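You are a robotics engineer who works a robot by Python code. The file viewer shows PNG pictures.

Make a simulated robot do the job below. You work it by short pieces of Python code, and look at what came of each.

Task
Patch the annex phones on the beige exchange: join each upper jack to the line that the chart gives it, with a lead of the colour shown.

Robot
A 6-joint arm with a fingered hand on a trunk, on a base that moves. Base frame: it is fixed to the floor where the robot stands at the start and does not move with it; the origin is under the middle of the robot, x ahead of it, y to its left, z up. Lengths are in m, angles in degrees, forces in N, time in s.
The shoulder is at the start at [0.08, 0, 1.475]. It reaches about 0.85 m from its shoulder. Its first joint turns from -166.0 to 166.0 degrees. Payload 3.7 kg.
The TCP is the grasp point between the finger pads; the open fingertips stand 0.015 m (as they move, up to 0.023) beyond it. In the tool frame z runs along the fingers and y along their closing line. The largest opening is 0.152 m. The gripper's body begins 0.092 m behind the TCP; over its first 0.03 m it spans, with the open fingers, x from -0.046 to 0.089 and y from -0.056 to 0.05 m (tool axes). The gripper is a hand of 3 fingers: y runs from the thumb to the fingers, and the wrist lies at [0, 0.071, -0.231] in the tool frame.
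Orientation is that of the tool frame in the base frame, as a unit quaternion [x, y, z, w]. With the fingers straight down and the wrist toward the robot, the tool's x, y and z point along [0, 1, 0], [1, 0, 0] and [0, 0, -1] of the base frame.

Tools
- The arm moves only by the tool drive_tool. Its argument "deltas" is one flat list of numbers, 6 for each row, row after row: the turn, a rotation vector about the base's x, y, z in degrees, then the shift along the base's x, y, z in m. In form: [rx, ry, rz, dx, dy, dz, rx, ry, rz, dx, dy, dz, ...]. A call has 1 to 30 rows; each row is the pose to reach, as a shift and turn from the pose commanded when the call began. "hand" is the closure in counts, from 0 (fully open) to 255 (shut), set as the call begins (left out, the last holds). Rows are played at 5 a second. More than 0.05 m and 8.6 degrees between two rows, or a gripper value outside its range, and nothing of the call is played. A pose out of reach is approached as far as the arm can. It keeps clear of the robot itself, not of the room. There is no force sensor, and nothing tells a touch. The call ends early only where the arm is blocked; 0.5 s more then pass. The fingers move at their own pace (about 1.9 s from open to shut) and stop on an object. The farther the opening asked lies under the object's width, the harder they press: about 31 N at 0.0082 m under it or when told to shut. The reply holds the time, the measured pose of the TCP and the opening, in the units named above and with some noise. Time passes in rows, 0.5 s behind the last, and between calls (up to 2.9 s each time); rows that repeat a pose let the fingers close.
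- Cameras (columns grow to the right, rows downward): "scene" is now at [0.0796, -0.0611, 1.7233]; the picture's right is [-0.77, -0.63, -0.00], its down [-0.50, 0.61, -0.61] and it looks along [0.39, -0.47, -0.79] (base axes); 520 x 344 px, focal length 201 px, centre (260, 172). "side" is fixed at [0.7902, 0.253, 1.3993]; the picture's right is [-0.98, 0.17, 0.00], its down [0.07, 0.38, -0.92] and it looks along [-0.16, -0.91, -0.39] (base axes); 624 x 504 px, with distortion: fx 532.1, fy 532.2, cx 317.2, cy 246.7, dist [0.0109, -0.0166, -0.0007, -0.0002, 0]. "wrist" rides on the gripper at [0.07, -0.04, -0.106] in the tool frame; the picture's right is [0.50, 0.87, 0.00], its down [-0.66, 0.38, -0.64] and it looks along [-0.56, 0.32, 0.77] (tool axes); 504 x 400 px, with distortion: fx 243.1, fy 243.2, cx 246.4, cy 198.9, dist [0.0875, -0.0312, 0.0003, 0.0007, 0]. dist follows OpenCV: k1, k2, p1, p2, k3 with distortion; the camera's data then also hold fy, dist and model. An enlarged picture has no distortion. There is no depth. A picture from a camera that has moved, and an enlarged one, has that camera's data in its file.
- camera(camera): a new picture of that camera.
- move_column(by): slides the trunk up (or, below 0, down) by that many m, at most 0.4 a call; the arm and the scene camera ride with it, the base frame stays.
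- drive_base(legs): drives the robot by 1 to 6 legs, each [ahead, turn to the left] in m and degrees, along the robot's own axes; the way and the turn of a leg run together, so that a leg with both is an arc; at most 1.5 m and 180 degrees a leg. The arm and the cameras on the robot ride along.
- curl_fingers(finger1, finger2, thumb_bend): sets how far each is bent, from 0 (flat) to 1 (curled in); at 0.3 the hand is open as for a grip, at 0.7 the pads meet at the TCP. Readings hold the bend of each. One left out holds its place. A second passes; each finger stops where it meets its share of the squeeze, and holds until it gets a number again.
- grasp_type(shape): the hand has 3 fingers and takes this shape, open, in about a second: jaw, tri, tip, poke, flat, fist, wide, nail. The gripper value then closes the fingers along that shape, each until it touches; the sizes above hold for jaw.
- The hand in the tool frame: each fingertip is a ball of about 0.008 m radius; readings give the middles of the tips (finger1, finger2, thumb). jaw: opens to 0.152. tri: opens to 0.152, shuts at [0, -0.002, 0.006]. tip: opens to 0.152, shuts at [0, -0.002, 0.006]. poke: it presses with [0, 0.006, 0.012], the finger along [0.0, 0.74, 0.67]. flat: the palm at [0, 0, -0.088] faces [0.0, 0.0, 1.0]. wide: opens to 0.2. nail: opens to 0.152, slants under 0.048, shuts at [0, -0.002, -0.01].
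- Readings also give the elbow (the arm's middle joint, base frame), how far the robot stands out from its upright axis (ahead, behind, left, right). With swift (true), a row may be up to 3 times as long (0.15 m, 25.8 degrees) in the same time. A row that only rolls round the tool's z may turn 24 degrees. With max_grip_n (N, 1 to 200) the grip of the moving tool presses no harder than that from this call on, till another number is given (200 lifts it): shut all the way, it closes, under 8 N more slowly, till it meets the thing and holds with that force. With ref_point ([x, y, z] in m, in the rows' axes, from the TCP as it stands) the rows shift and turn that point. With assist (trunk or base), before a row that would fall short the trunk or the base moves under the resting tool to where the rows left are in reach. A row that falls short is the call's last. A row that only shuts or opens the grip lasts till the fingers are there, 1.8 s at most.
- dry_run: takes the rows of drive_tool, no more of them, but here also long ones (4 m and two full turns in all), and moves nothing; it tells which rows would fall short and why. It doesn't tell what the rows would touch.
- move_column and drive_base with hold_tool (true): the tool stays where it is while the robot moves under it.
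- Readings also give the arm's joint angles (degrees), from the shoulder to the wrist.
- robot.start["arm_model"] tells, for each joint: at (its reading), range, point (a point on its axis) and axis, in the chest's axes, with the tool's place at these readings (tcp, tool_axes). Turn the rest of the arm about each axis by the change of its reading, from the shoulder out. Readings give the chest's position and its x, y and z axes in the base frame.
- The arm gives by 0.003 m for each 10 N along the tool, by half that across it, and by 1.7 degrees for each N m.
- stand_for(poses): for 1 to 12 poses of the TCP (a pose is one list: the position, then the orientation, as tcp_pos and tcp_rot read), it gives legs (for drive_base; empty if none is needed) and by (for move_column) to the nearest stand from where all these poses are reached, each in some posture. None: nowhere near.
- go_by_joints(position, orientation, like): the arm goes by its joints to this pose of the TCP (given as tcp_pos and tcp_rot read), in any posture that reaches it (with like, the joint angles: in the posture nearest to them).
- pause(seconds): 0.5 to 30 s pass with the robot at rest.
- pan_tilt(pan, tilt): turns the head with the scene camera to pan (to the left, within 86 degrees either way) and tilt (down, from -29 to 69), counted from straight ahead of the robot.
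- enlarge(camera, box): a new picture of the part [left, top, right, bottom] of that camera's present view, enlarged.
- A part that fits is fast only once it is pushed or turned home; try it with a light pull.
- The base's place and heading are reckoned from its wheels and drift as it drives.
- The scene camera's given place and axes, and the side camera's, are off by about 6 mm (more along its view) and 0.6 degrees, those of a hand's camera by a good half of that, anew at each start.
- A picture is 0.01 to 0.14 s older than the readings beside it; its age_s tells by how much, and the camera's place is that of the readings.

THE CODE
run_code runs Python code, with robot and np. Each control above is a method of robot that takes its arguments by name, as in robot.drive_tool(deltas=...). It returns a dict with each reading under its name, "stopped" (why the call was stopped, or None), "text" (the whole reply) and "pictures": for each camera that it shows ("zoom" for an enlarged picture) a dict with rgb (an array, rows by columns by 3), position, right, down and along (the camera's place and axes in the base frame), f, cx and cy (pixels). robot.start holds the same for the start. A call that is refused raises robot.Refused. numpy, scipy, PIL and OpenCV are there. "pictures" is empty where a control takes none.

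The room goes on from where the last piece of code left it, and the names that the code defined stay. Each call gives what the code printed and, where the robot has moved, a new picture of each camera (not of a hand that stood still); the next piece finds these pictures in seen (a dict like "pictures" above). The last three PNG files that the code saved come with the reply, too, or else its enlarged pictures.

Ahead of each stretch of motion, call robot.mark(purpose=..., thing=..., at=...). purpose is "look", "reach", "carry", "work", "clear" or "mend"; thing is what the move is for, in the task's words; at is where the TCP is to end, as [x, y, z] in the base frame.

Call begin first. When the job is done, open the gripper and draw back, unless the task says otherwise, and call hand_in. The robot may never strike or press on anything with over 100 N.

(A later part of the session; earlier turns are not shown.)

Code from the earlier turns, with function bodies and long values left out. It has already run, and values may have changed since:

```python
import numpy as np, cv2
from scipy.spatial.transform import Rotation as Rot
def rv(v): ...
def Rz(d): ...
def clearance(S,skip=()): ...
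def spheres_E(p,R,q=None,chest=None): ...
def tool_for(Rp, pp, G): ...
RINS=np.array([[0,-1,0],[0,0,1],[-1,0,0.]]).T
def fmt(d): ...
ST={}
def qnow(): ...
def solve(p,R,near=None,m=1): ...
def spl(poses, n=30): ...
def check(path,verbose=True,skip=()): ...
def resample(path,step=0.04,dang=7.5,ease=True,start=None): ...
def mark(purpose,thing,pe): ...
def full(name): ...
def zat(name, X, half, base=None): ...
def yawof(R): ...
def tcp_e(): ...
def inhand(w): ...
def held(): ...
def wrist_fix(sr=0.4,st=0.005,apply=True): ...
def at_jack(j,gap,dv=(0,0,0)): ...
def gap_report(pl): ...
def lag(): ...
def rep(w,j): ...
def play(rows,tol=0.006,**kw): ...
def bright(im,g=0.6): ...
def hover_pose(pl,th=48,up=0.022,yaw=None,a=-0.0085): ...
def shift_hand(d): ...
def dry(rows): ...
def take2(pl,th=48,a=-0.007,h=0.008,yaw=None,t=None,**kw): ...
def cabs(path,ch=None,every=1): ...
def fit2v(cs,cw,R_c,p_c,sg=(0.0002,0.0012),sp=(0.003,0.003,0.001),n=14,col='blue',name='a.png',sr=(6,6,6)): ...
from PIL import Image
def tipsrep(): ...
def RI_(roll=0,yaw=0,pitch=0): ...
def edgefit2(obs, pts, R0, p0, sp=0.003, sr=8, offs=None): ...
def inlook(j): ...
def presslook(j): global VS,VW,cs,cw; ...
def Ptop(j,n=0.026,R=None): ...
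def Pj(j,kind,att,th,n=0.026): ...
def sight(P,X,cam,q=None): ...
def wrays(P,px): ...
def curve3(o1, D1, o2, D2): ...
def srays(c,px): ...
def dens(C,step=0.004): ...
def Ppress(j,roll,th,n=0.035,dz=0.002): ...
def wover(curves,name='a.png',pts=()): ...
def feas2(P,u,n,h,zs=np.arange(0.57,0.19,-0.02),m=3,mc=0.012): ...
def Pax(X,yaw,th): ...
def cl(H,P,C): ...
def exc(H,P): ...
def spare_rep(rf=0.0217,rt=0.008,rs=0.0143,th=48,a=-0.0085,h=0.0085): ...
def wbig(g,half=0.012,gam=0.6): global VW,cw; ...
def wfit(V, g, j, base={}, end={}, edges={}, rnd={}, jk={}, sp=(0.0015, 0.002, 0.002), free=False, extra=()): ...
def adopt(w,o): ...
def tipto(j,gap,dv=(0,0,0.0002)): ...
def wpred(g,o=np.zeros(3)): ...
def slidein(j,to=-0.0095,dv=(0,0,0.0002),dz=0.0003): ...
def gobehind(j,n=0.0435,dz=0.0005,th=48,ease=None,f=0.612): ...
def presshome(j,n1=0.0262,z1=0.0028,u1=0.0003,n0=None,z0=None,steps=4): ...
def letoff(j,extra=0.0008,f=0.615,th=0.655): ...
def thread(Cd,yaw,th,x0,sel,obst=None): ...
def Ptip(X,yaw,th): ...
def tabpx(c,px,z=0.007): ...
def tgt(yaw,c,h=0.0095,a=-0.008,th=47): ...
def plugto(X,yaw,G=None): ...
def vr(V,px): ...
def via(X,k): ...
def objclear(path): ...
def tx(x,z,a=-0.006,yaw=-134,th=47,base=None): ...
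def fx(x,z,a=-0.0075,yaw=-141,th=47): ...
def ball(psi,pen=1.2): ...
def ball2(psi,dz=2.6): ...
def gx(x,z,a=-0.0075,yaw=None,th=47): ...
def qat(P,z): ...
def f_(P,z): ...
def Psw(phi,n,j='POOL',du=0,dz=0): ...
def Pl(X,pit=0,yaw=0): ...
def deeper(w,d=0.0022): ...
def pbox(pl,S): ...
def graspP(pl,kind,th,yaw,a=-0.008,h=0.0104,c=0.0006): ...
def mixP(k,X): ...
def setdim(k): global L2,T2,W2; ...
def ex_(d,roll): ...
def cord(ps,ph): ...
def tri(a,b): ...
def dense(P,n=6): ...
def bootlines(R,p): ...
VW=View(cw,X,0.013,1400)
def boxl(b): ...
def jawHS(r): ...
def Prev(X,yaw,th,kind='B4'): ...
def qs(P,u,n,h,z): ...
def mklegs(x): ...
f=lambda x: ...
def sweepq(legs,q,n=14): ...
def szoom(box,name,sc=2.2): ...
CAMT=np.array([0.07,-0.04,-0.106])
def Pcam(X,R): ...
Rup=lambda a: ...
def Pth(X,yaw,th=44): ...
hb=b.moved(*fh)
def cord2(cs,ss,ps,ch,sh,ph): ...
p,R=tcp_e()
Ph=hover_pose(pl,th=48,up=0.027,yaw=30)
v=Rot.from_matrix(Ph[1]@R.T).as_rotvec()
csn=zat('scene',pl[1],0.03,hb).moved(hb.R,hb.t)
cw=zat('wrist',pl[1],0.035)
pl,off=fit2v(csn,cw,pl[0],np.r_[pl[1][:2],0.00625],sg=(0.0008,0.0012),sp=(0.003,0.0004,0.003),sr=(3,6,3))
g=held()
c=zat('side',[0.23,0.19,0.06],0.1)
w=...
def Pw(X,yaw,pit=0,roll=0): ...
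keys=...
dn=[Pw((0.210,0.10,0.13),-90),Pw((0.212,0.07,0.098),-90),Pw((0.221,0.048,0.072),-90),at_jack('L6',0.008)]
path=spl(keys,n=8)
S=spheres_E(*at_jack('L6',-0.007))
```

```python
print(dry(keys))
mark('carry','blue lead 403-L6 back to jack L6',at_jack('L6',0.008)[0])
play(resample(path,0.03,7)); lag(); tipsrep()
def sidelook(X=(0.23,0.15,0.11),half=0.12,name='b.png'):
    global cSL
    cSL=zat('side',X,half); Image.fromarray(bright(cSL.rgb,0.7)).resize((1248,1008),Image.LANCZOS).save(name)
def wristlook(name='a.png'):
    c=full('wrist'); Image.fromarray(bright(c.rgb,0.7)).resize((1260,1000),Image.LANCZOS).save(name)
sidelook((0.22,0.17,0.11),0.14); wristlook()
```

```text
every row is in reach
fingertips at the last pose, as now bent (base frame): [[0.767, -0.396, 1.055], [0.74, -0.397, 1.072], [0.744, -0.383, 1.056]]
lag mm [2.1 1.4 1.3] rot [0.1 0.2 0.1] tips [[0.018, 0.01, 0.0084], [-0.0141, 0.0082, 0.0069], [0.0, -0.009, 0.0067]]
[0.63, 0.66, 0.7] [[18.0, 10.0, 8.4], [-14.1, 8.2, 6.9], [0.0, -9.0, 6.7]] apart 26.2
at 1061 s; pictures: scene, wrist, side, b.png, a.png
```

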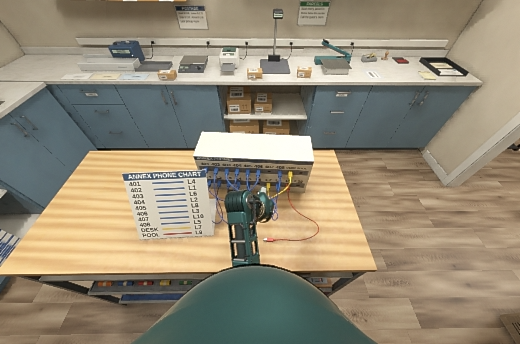

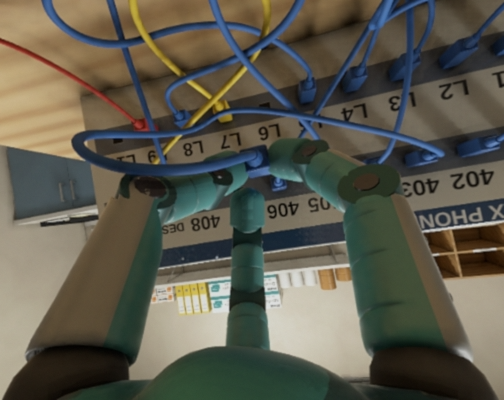

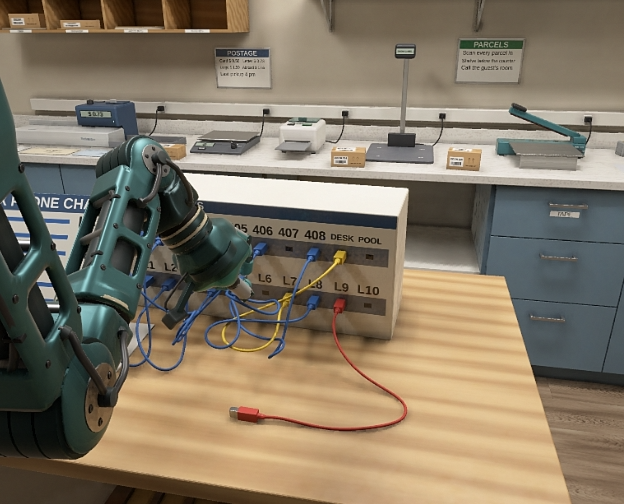

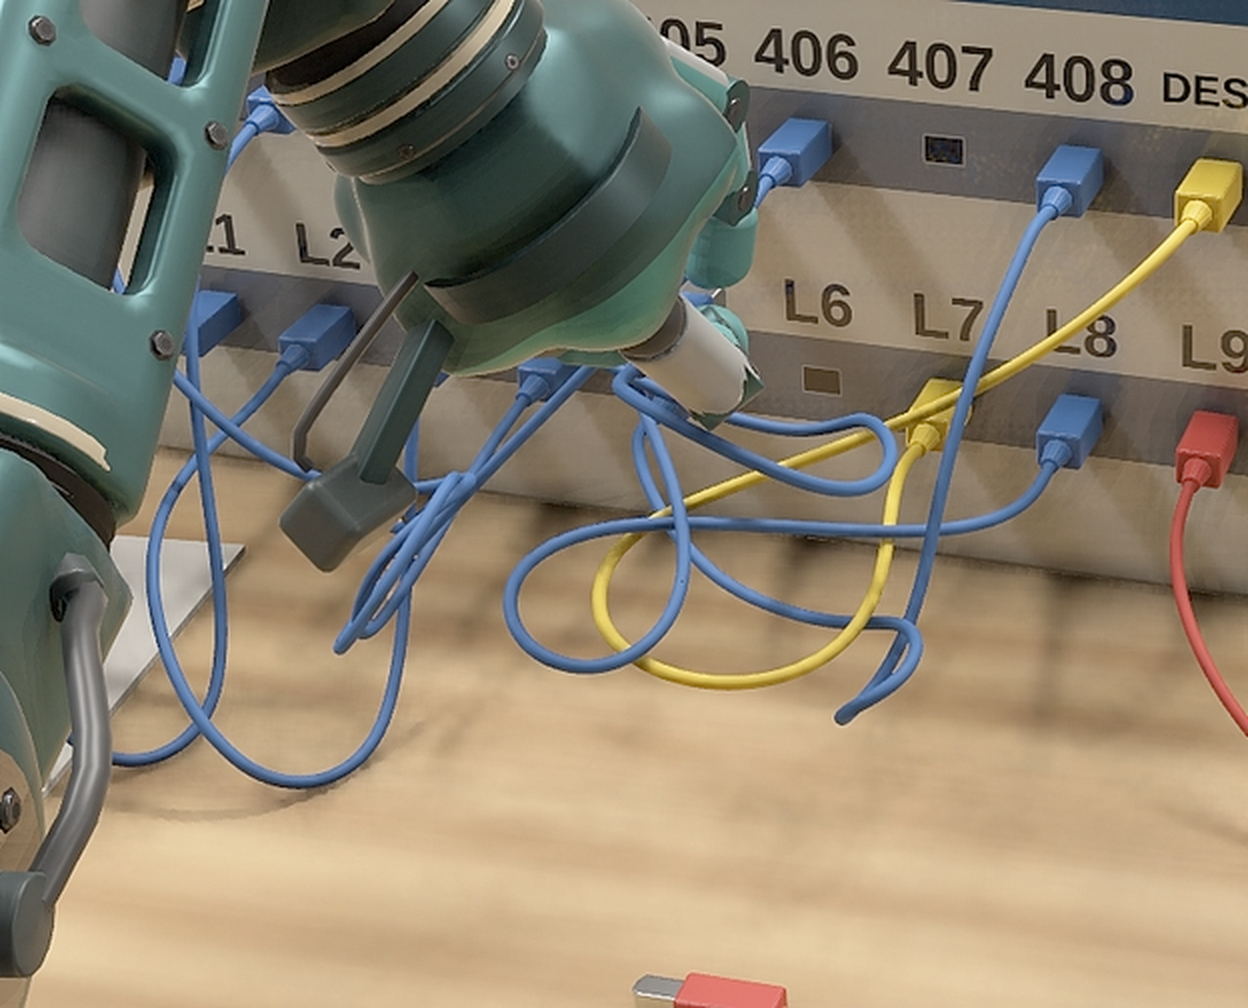

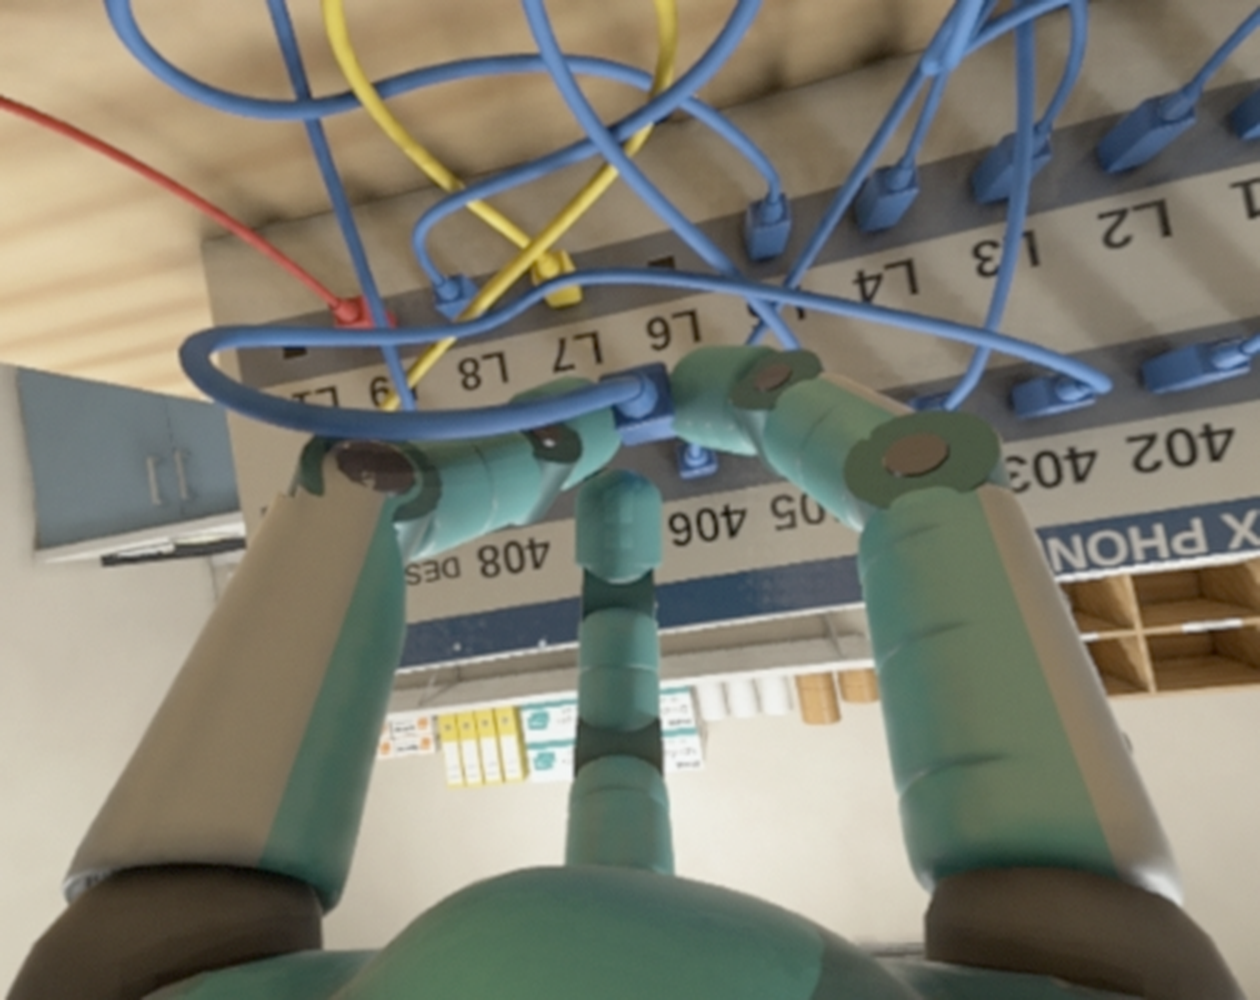

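```python
dn=[Pw((0.211,0.115,0.146),-90),Pw((0.209,0.088,0.128),-90),Pw((0.211,0.066,0.10),-90)]
path=spl(dn,n=5); assert check(path)[0]
play(resample(path,0.016,5)); lag(); tipsrep()
sidelook((0.22,0.14,0.10),0.12); wristlook()
```

```text
ok qmin [  -8.    8.   93.  -32. -108.  -38.] qmax [ -5.  16. 115. -30. -94. -32.] end [ -5.  16.  93. -30. -94. -32.] jump 1.8 {'table': 94, 'exch': 49, 'chart': 146, 'plugs': 22}
lag mm [ 2.8  1.3 -0.1] rot [0.3 0.2 0.2] tips [[0.018, 0.01, 0.0084], [-0.0141, 0.0082, 0.0069], [0.0, -0.009, 0.0067]]
[0.63, 0.66, 0.7] [[18.0, 10.0, 8.4], [-14.1, 8.2, 6.9], [0.0, -9.0, 6.7]] apart 26.2
at 1063 s; pictures: scene, wrist, side, b.png, a.png
```

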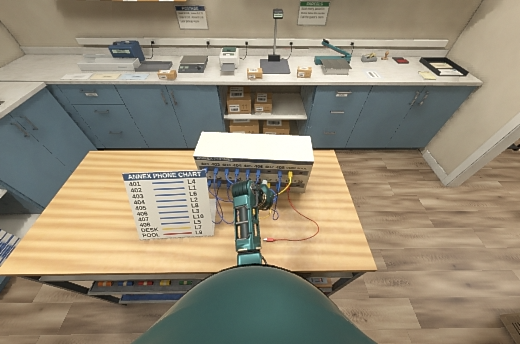

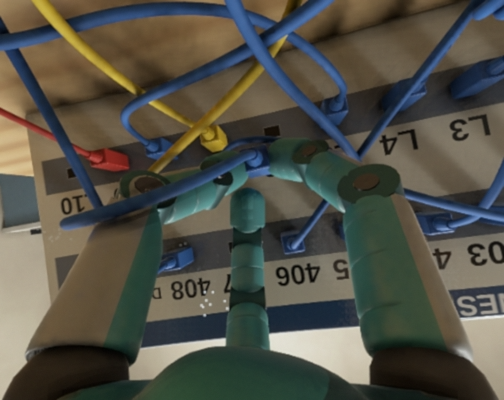

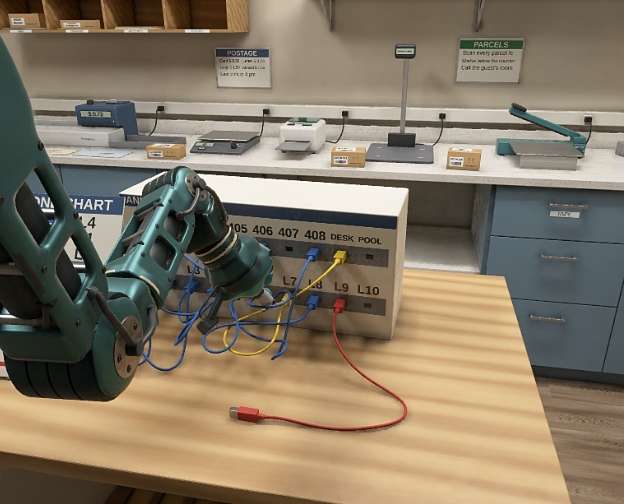

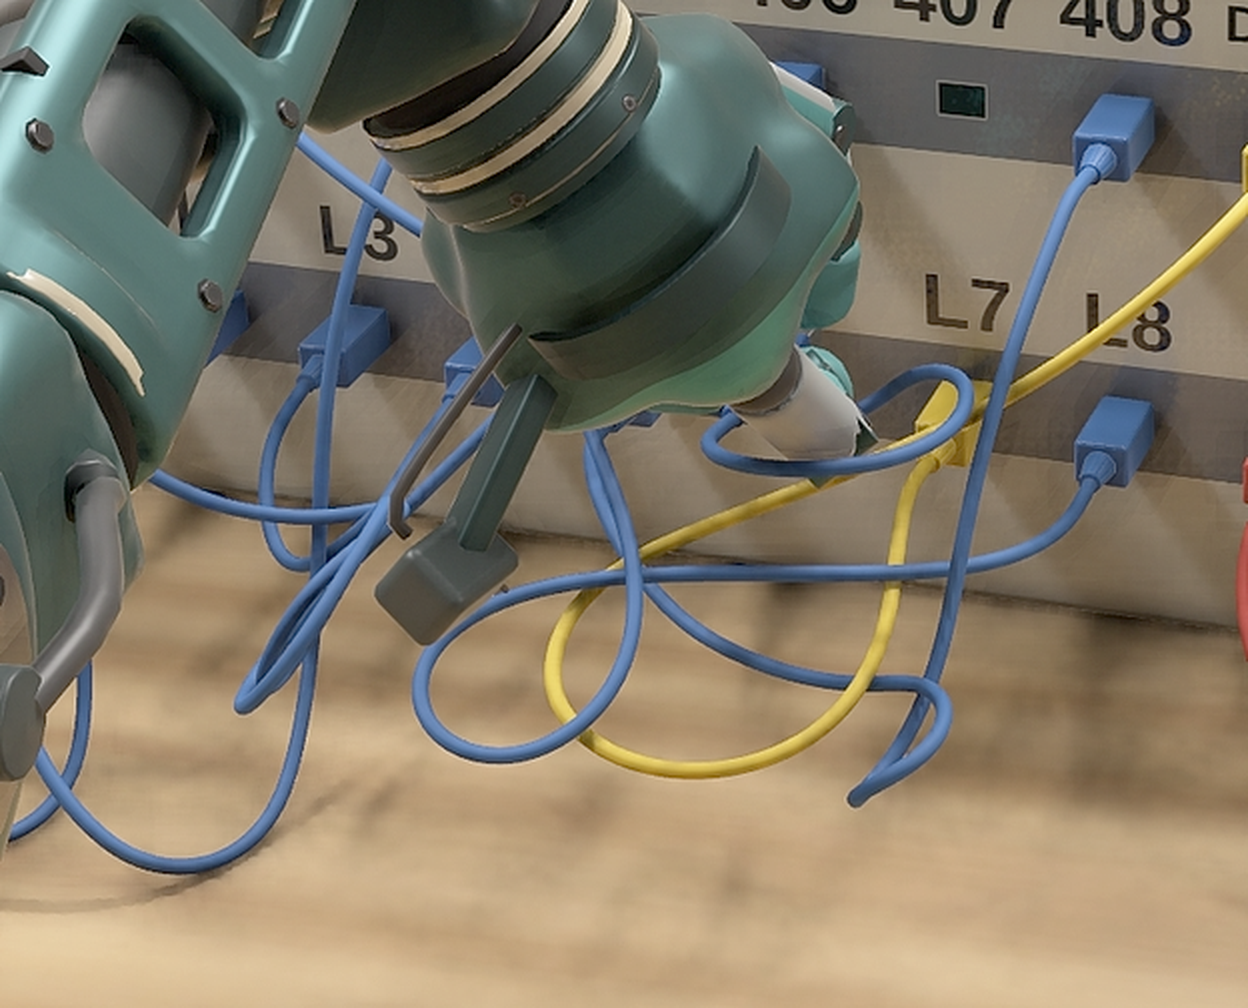

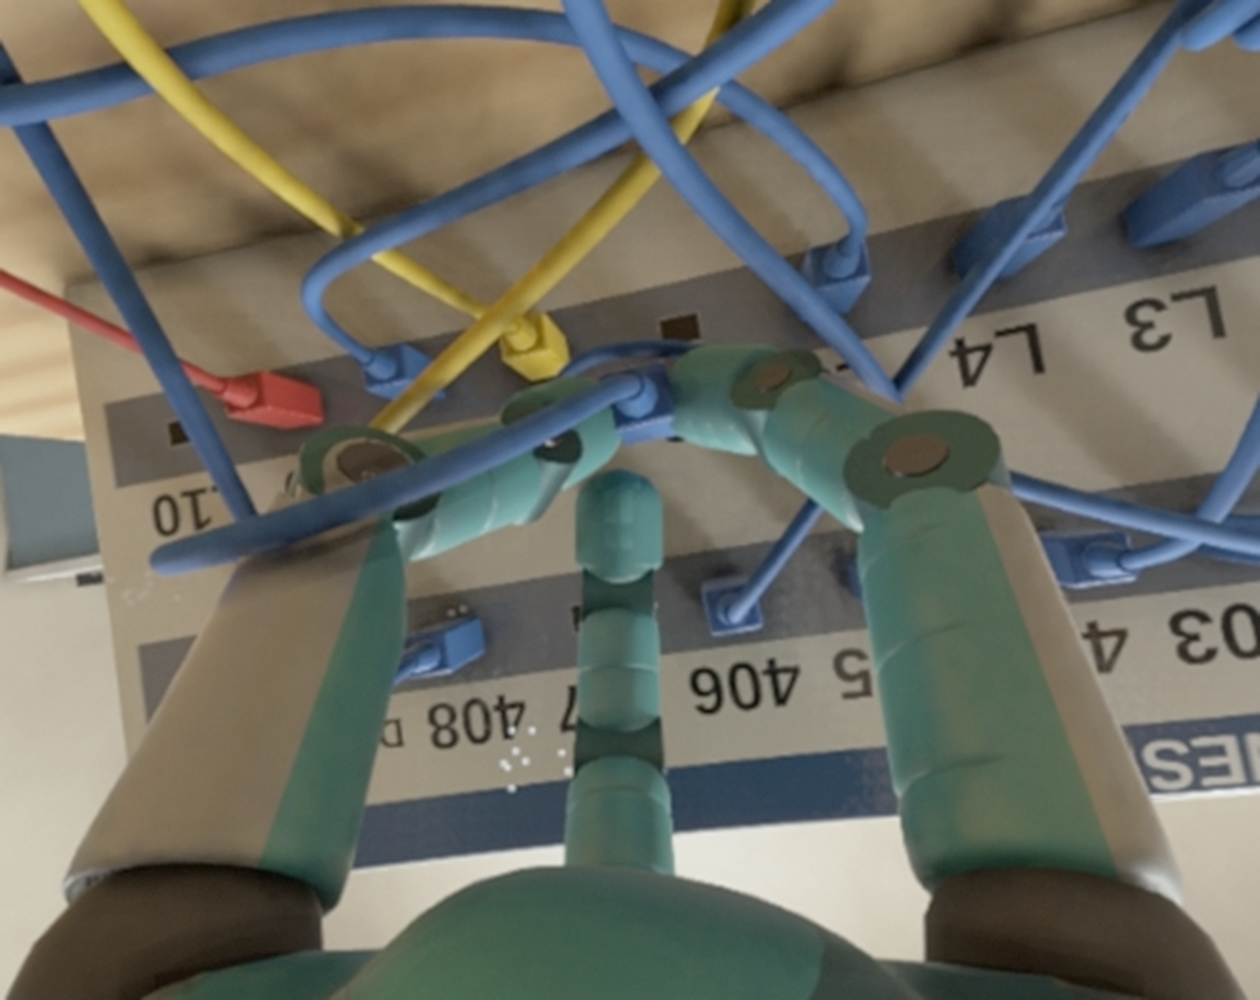

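```python
g=held(); cw=zat('wrist',g[1],0.03); Image.fromarray(bright(cw.rgb,0.6)).resize((1260,1000),Image.LANCZOS).save('a.png')
c2=zat('scene',[0.2,0.08,0.1],0.09,hb).moved(hb.R,hb.t); Image.fromarray(bright(c2.rgb,0.8)).resize((1300,860),Image.LANCZOS).save('b.png')
c3=zat('side',[0.19,0.08,0.1],0.05); Image.fromarray(bright(c3.rgb,0.6)).resize((1248,1008),Image.LANCZOS).save('c.png')
print(cw.f/cw.depth(g[1])*2.5/1000,'px/mm at plug',cw.t,g[1])
```

```text
[16.7292] px/mm at plug [0.2212 0.2019 0.1246] [0.211 0.066 0.1  ]
at 1063 s; pictures: a.png, b.png, c.png
```

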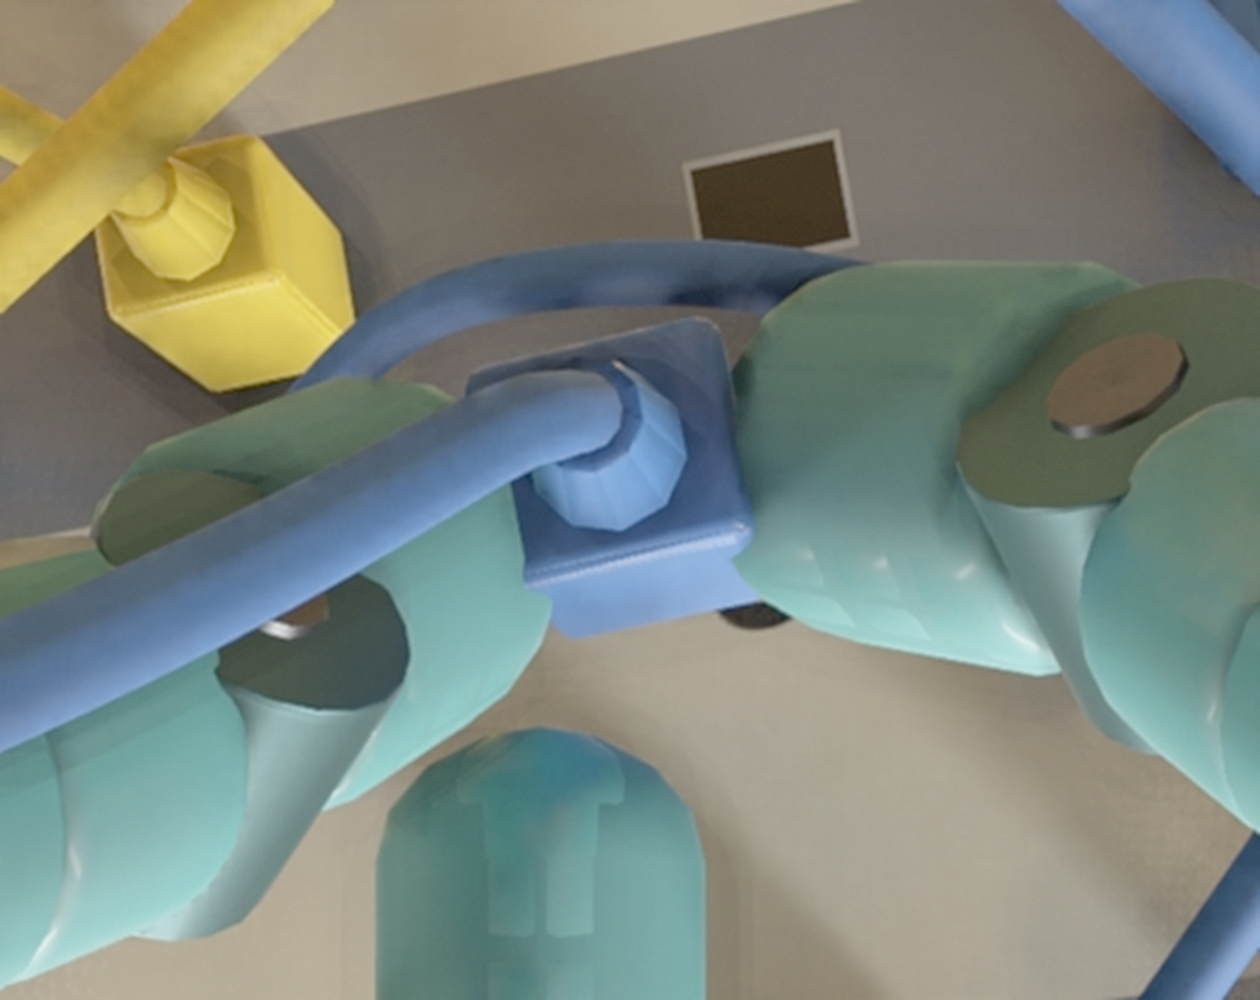

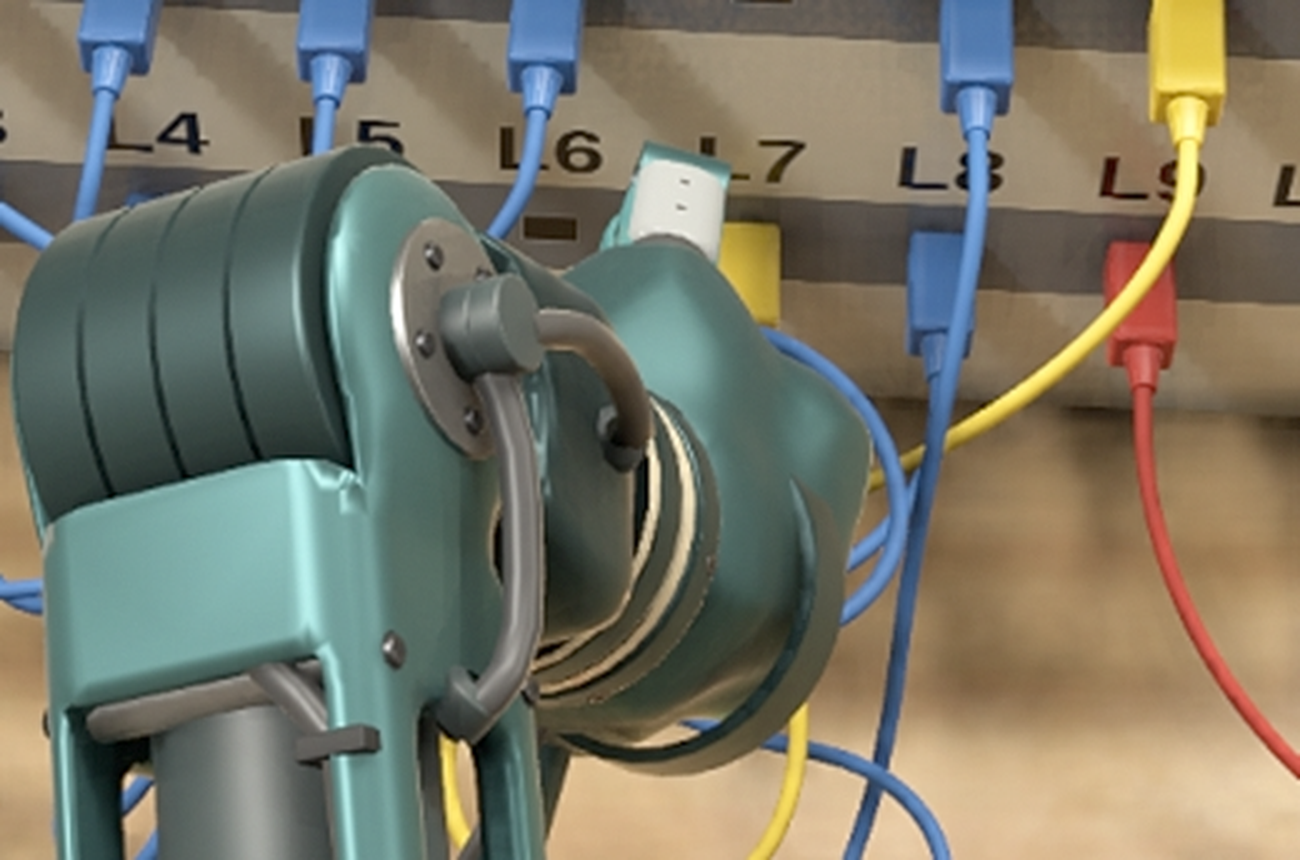

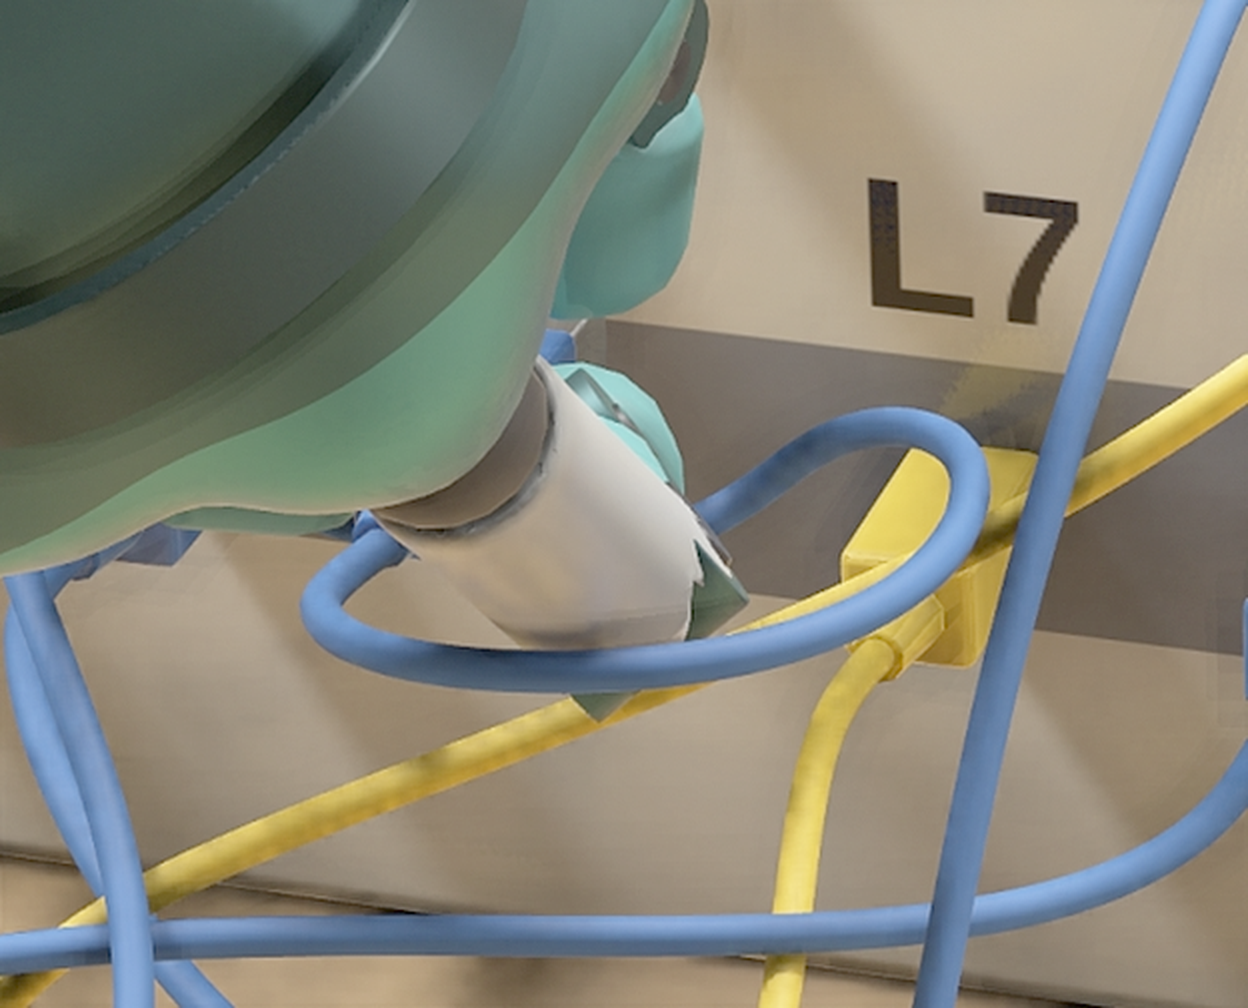

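```python
dn=[Pw((0.215,0.054,0.086),-90),Pw((0.221,0.044,0.072),-90),at_jack('L6',0.011,dv=(-0.001,0,0.002))]
path=spl(dn,n=5); assert check(path)[0]
play(resample(path,0.012,5)); lag(); tipsrep()
sidelook((0.22,0.13,0.09),0.11); wristlook()
```

```text
ok qmin [ -7.  16.  78. -30. -93. -32.] qmax [ -5.  20.  92. -30. -86. -26.] end [ -7.  20.  78. -30. -86. -26.] jump 1.1 {'table': 58, 'exch': 21, 'chart': 119, 'plugs': 3}
lag mm [ 1.4 -0.3  0.9] rot [0.2 0.4 0.1] tips [[0.018, 0.01, 0.0084], [-0.0141, 0.0082, 0.0069], [0.0, -0.009, 0.0067]]
[0.63, 0.66, 0.7] [[18.0, 10.0, 8.4], [-14.1, 8.2, 6.9], [0.0, -9.0, 6.7]] apart 26.2
at 1065 s; pictures: scene, wrist, side, b.png, a.png
```

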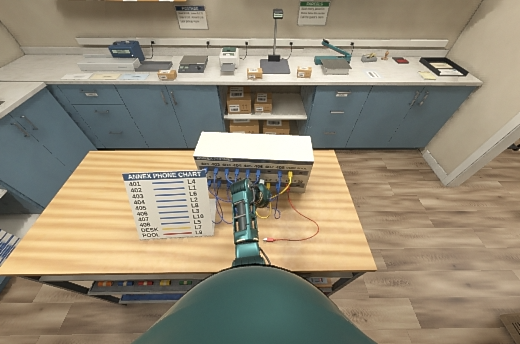

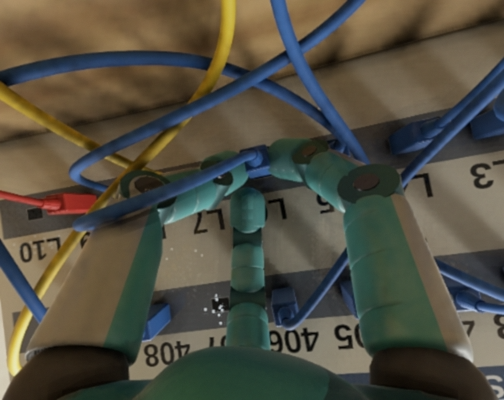

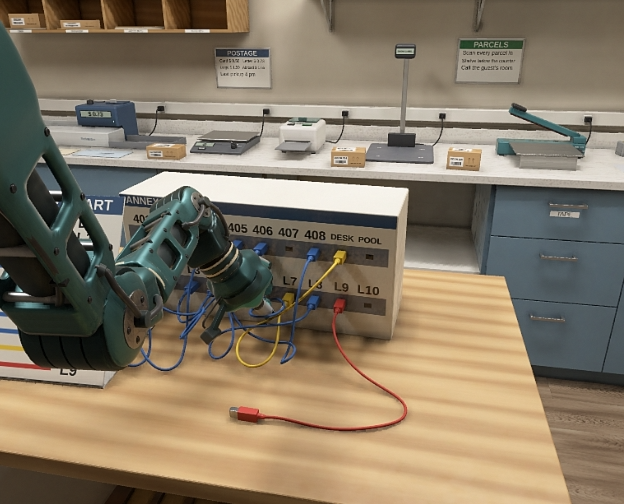

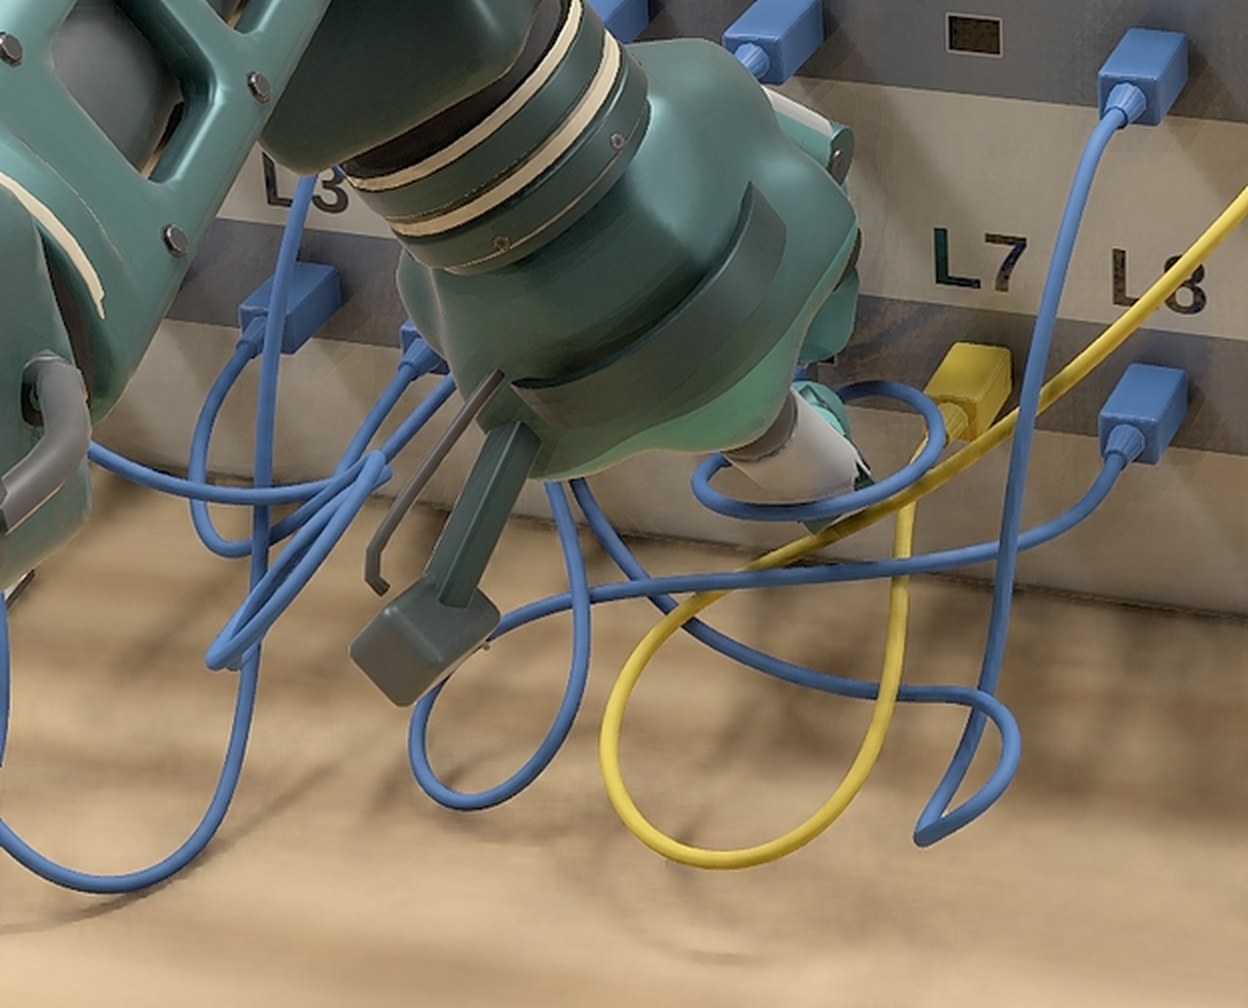

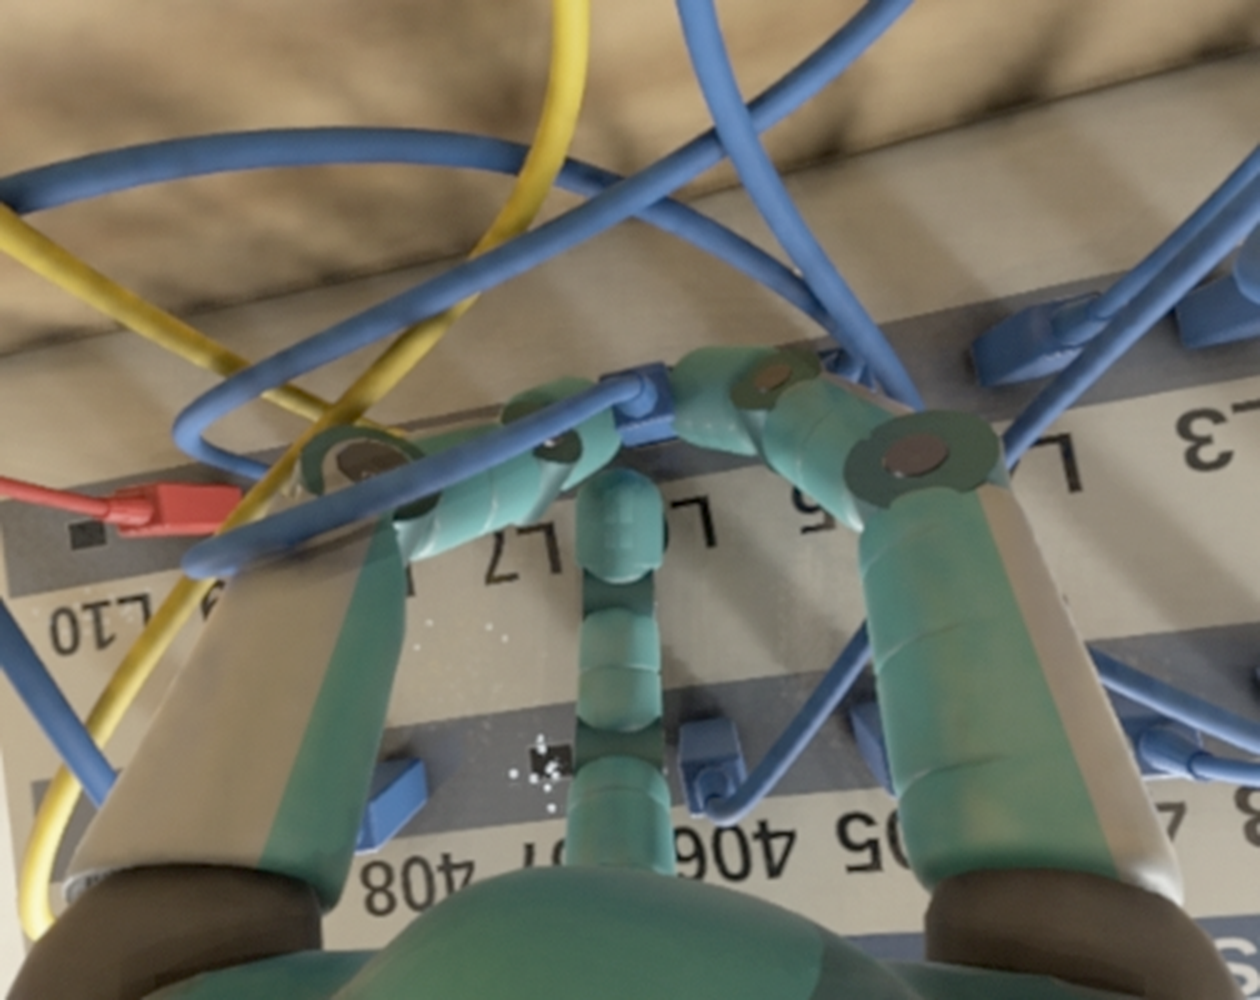

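```python
f=wrist_fix(); g=held(); rep(g,'L6'); wbig(g,half=0.016)
c3=zat('side',[0.21,0.035,0.065],0.03); Image.fromarray(bright(c3.rgb,0.5)).resize((1248,1008),Image.LANCZOS).save('c.png')
c2=zat('scene',[0.2,0.04,0.07],0.05,hb).moved(hb.R,hb.t); Image.fromarray(bright(c2.rgb,0.7)).resize((1040,688),Image.LANCZOS).save('b.png')
```

```text
face: n 6 inl 6 med 0.52 rot [-0.07  0.27  0.03] shift mm [ 1.69  1.27 -1.5 ]
   tip-jack [ 0.65 12.24  0.74] angles [-0.3  0.   0.1]
at 1065 s; pictures: a.png, c.png, b.png
```

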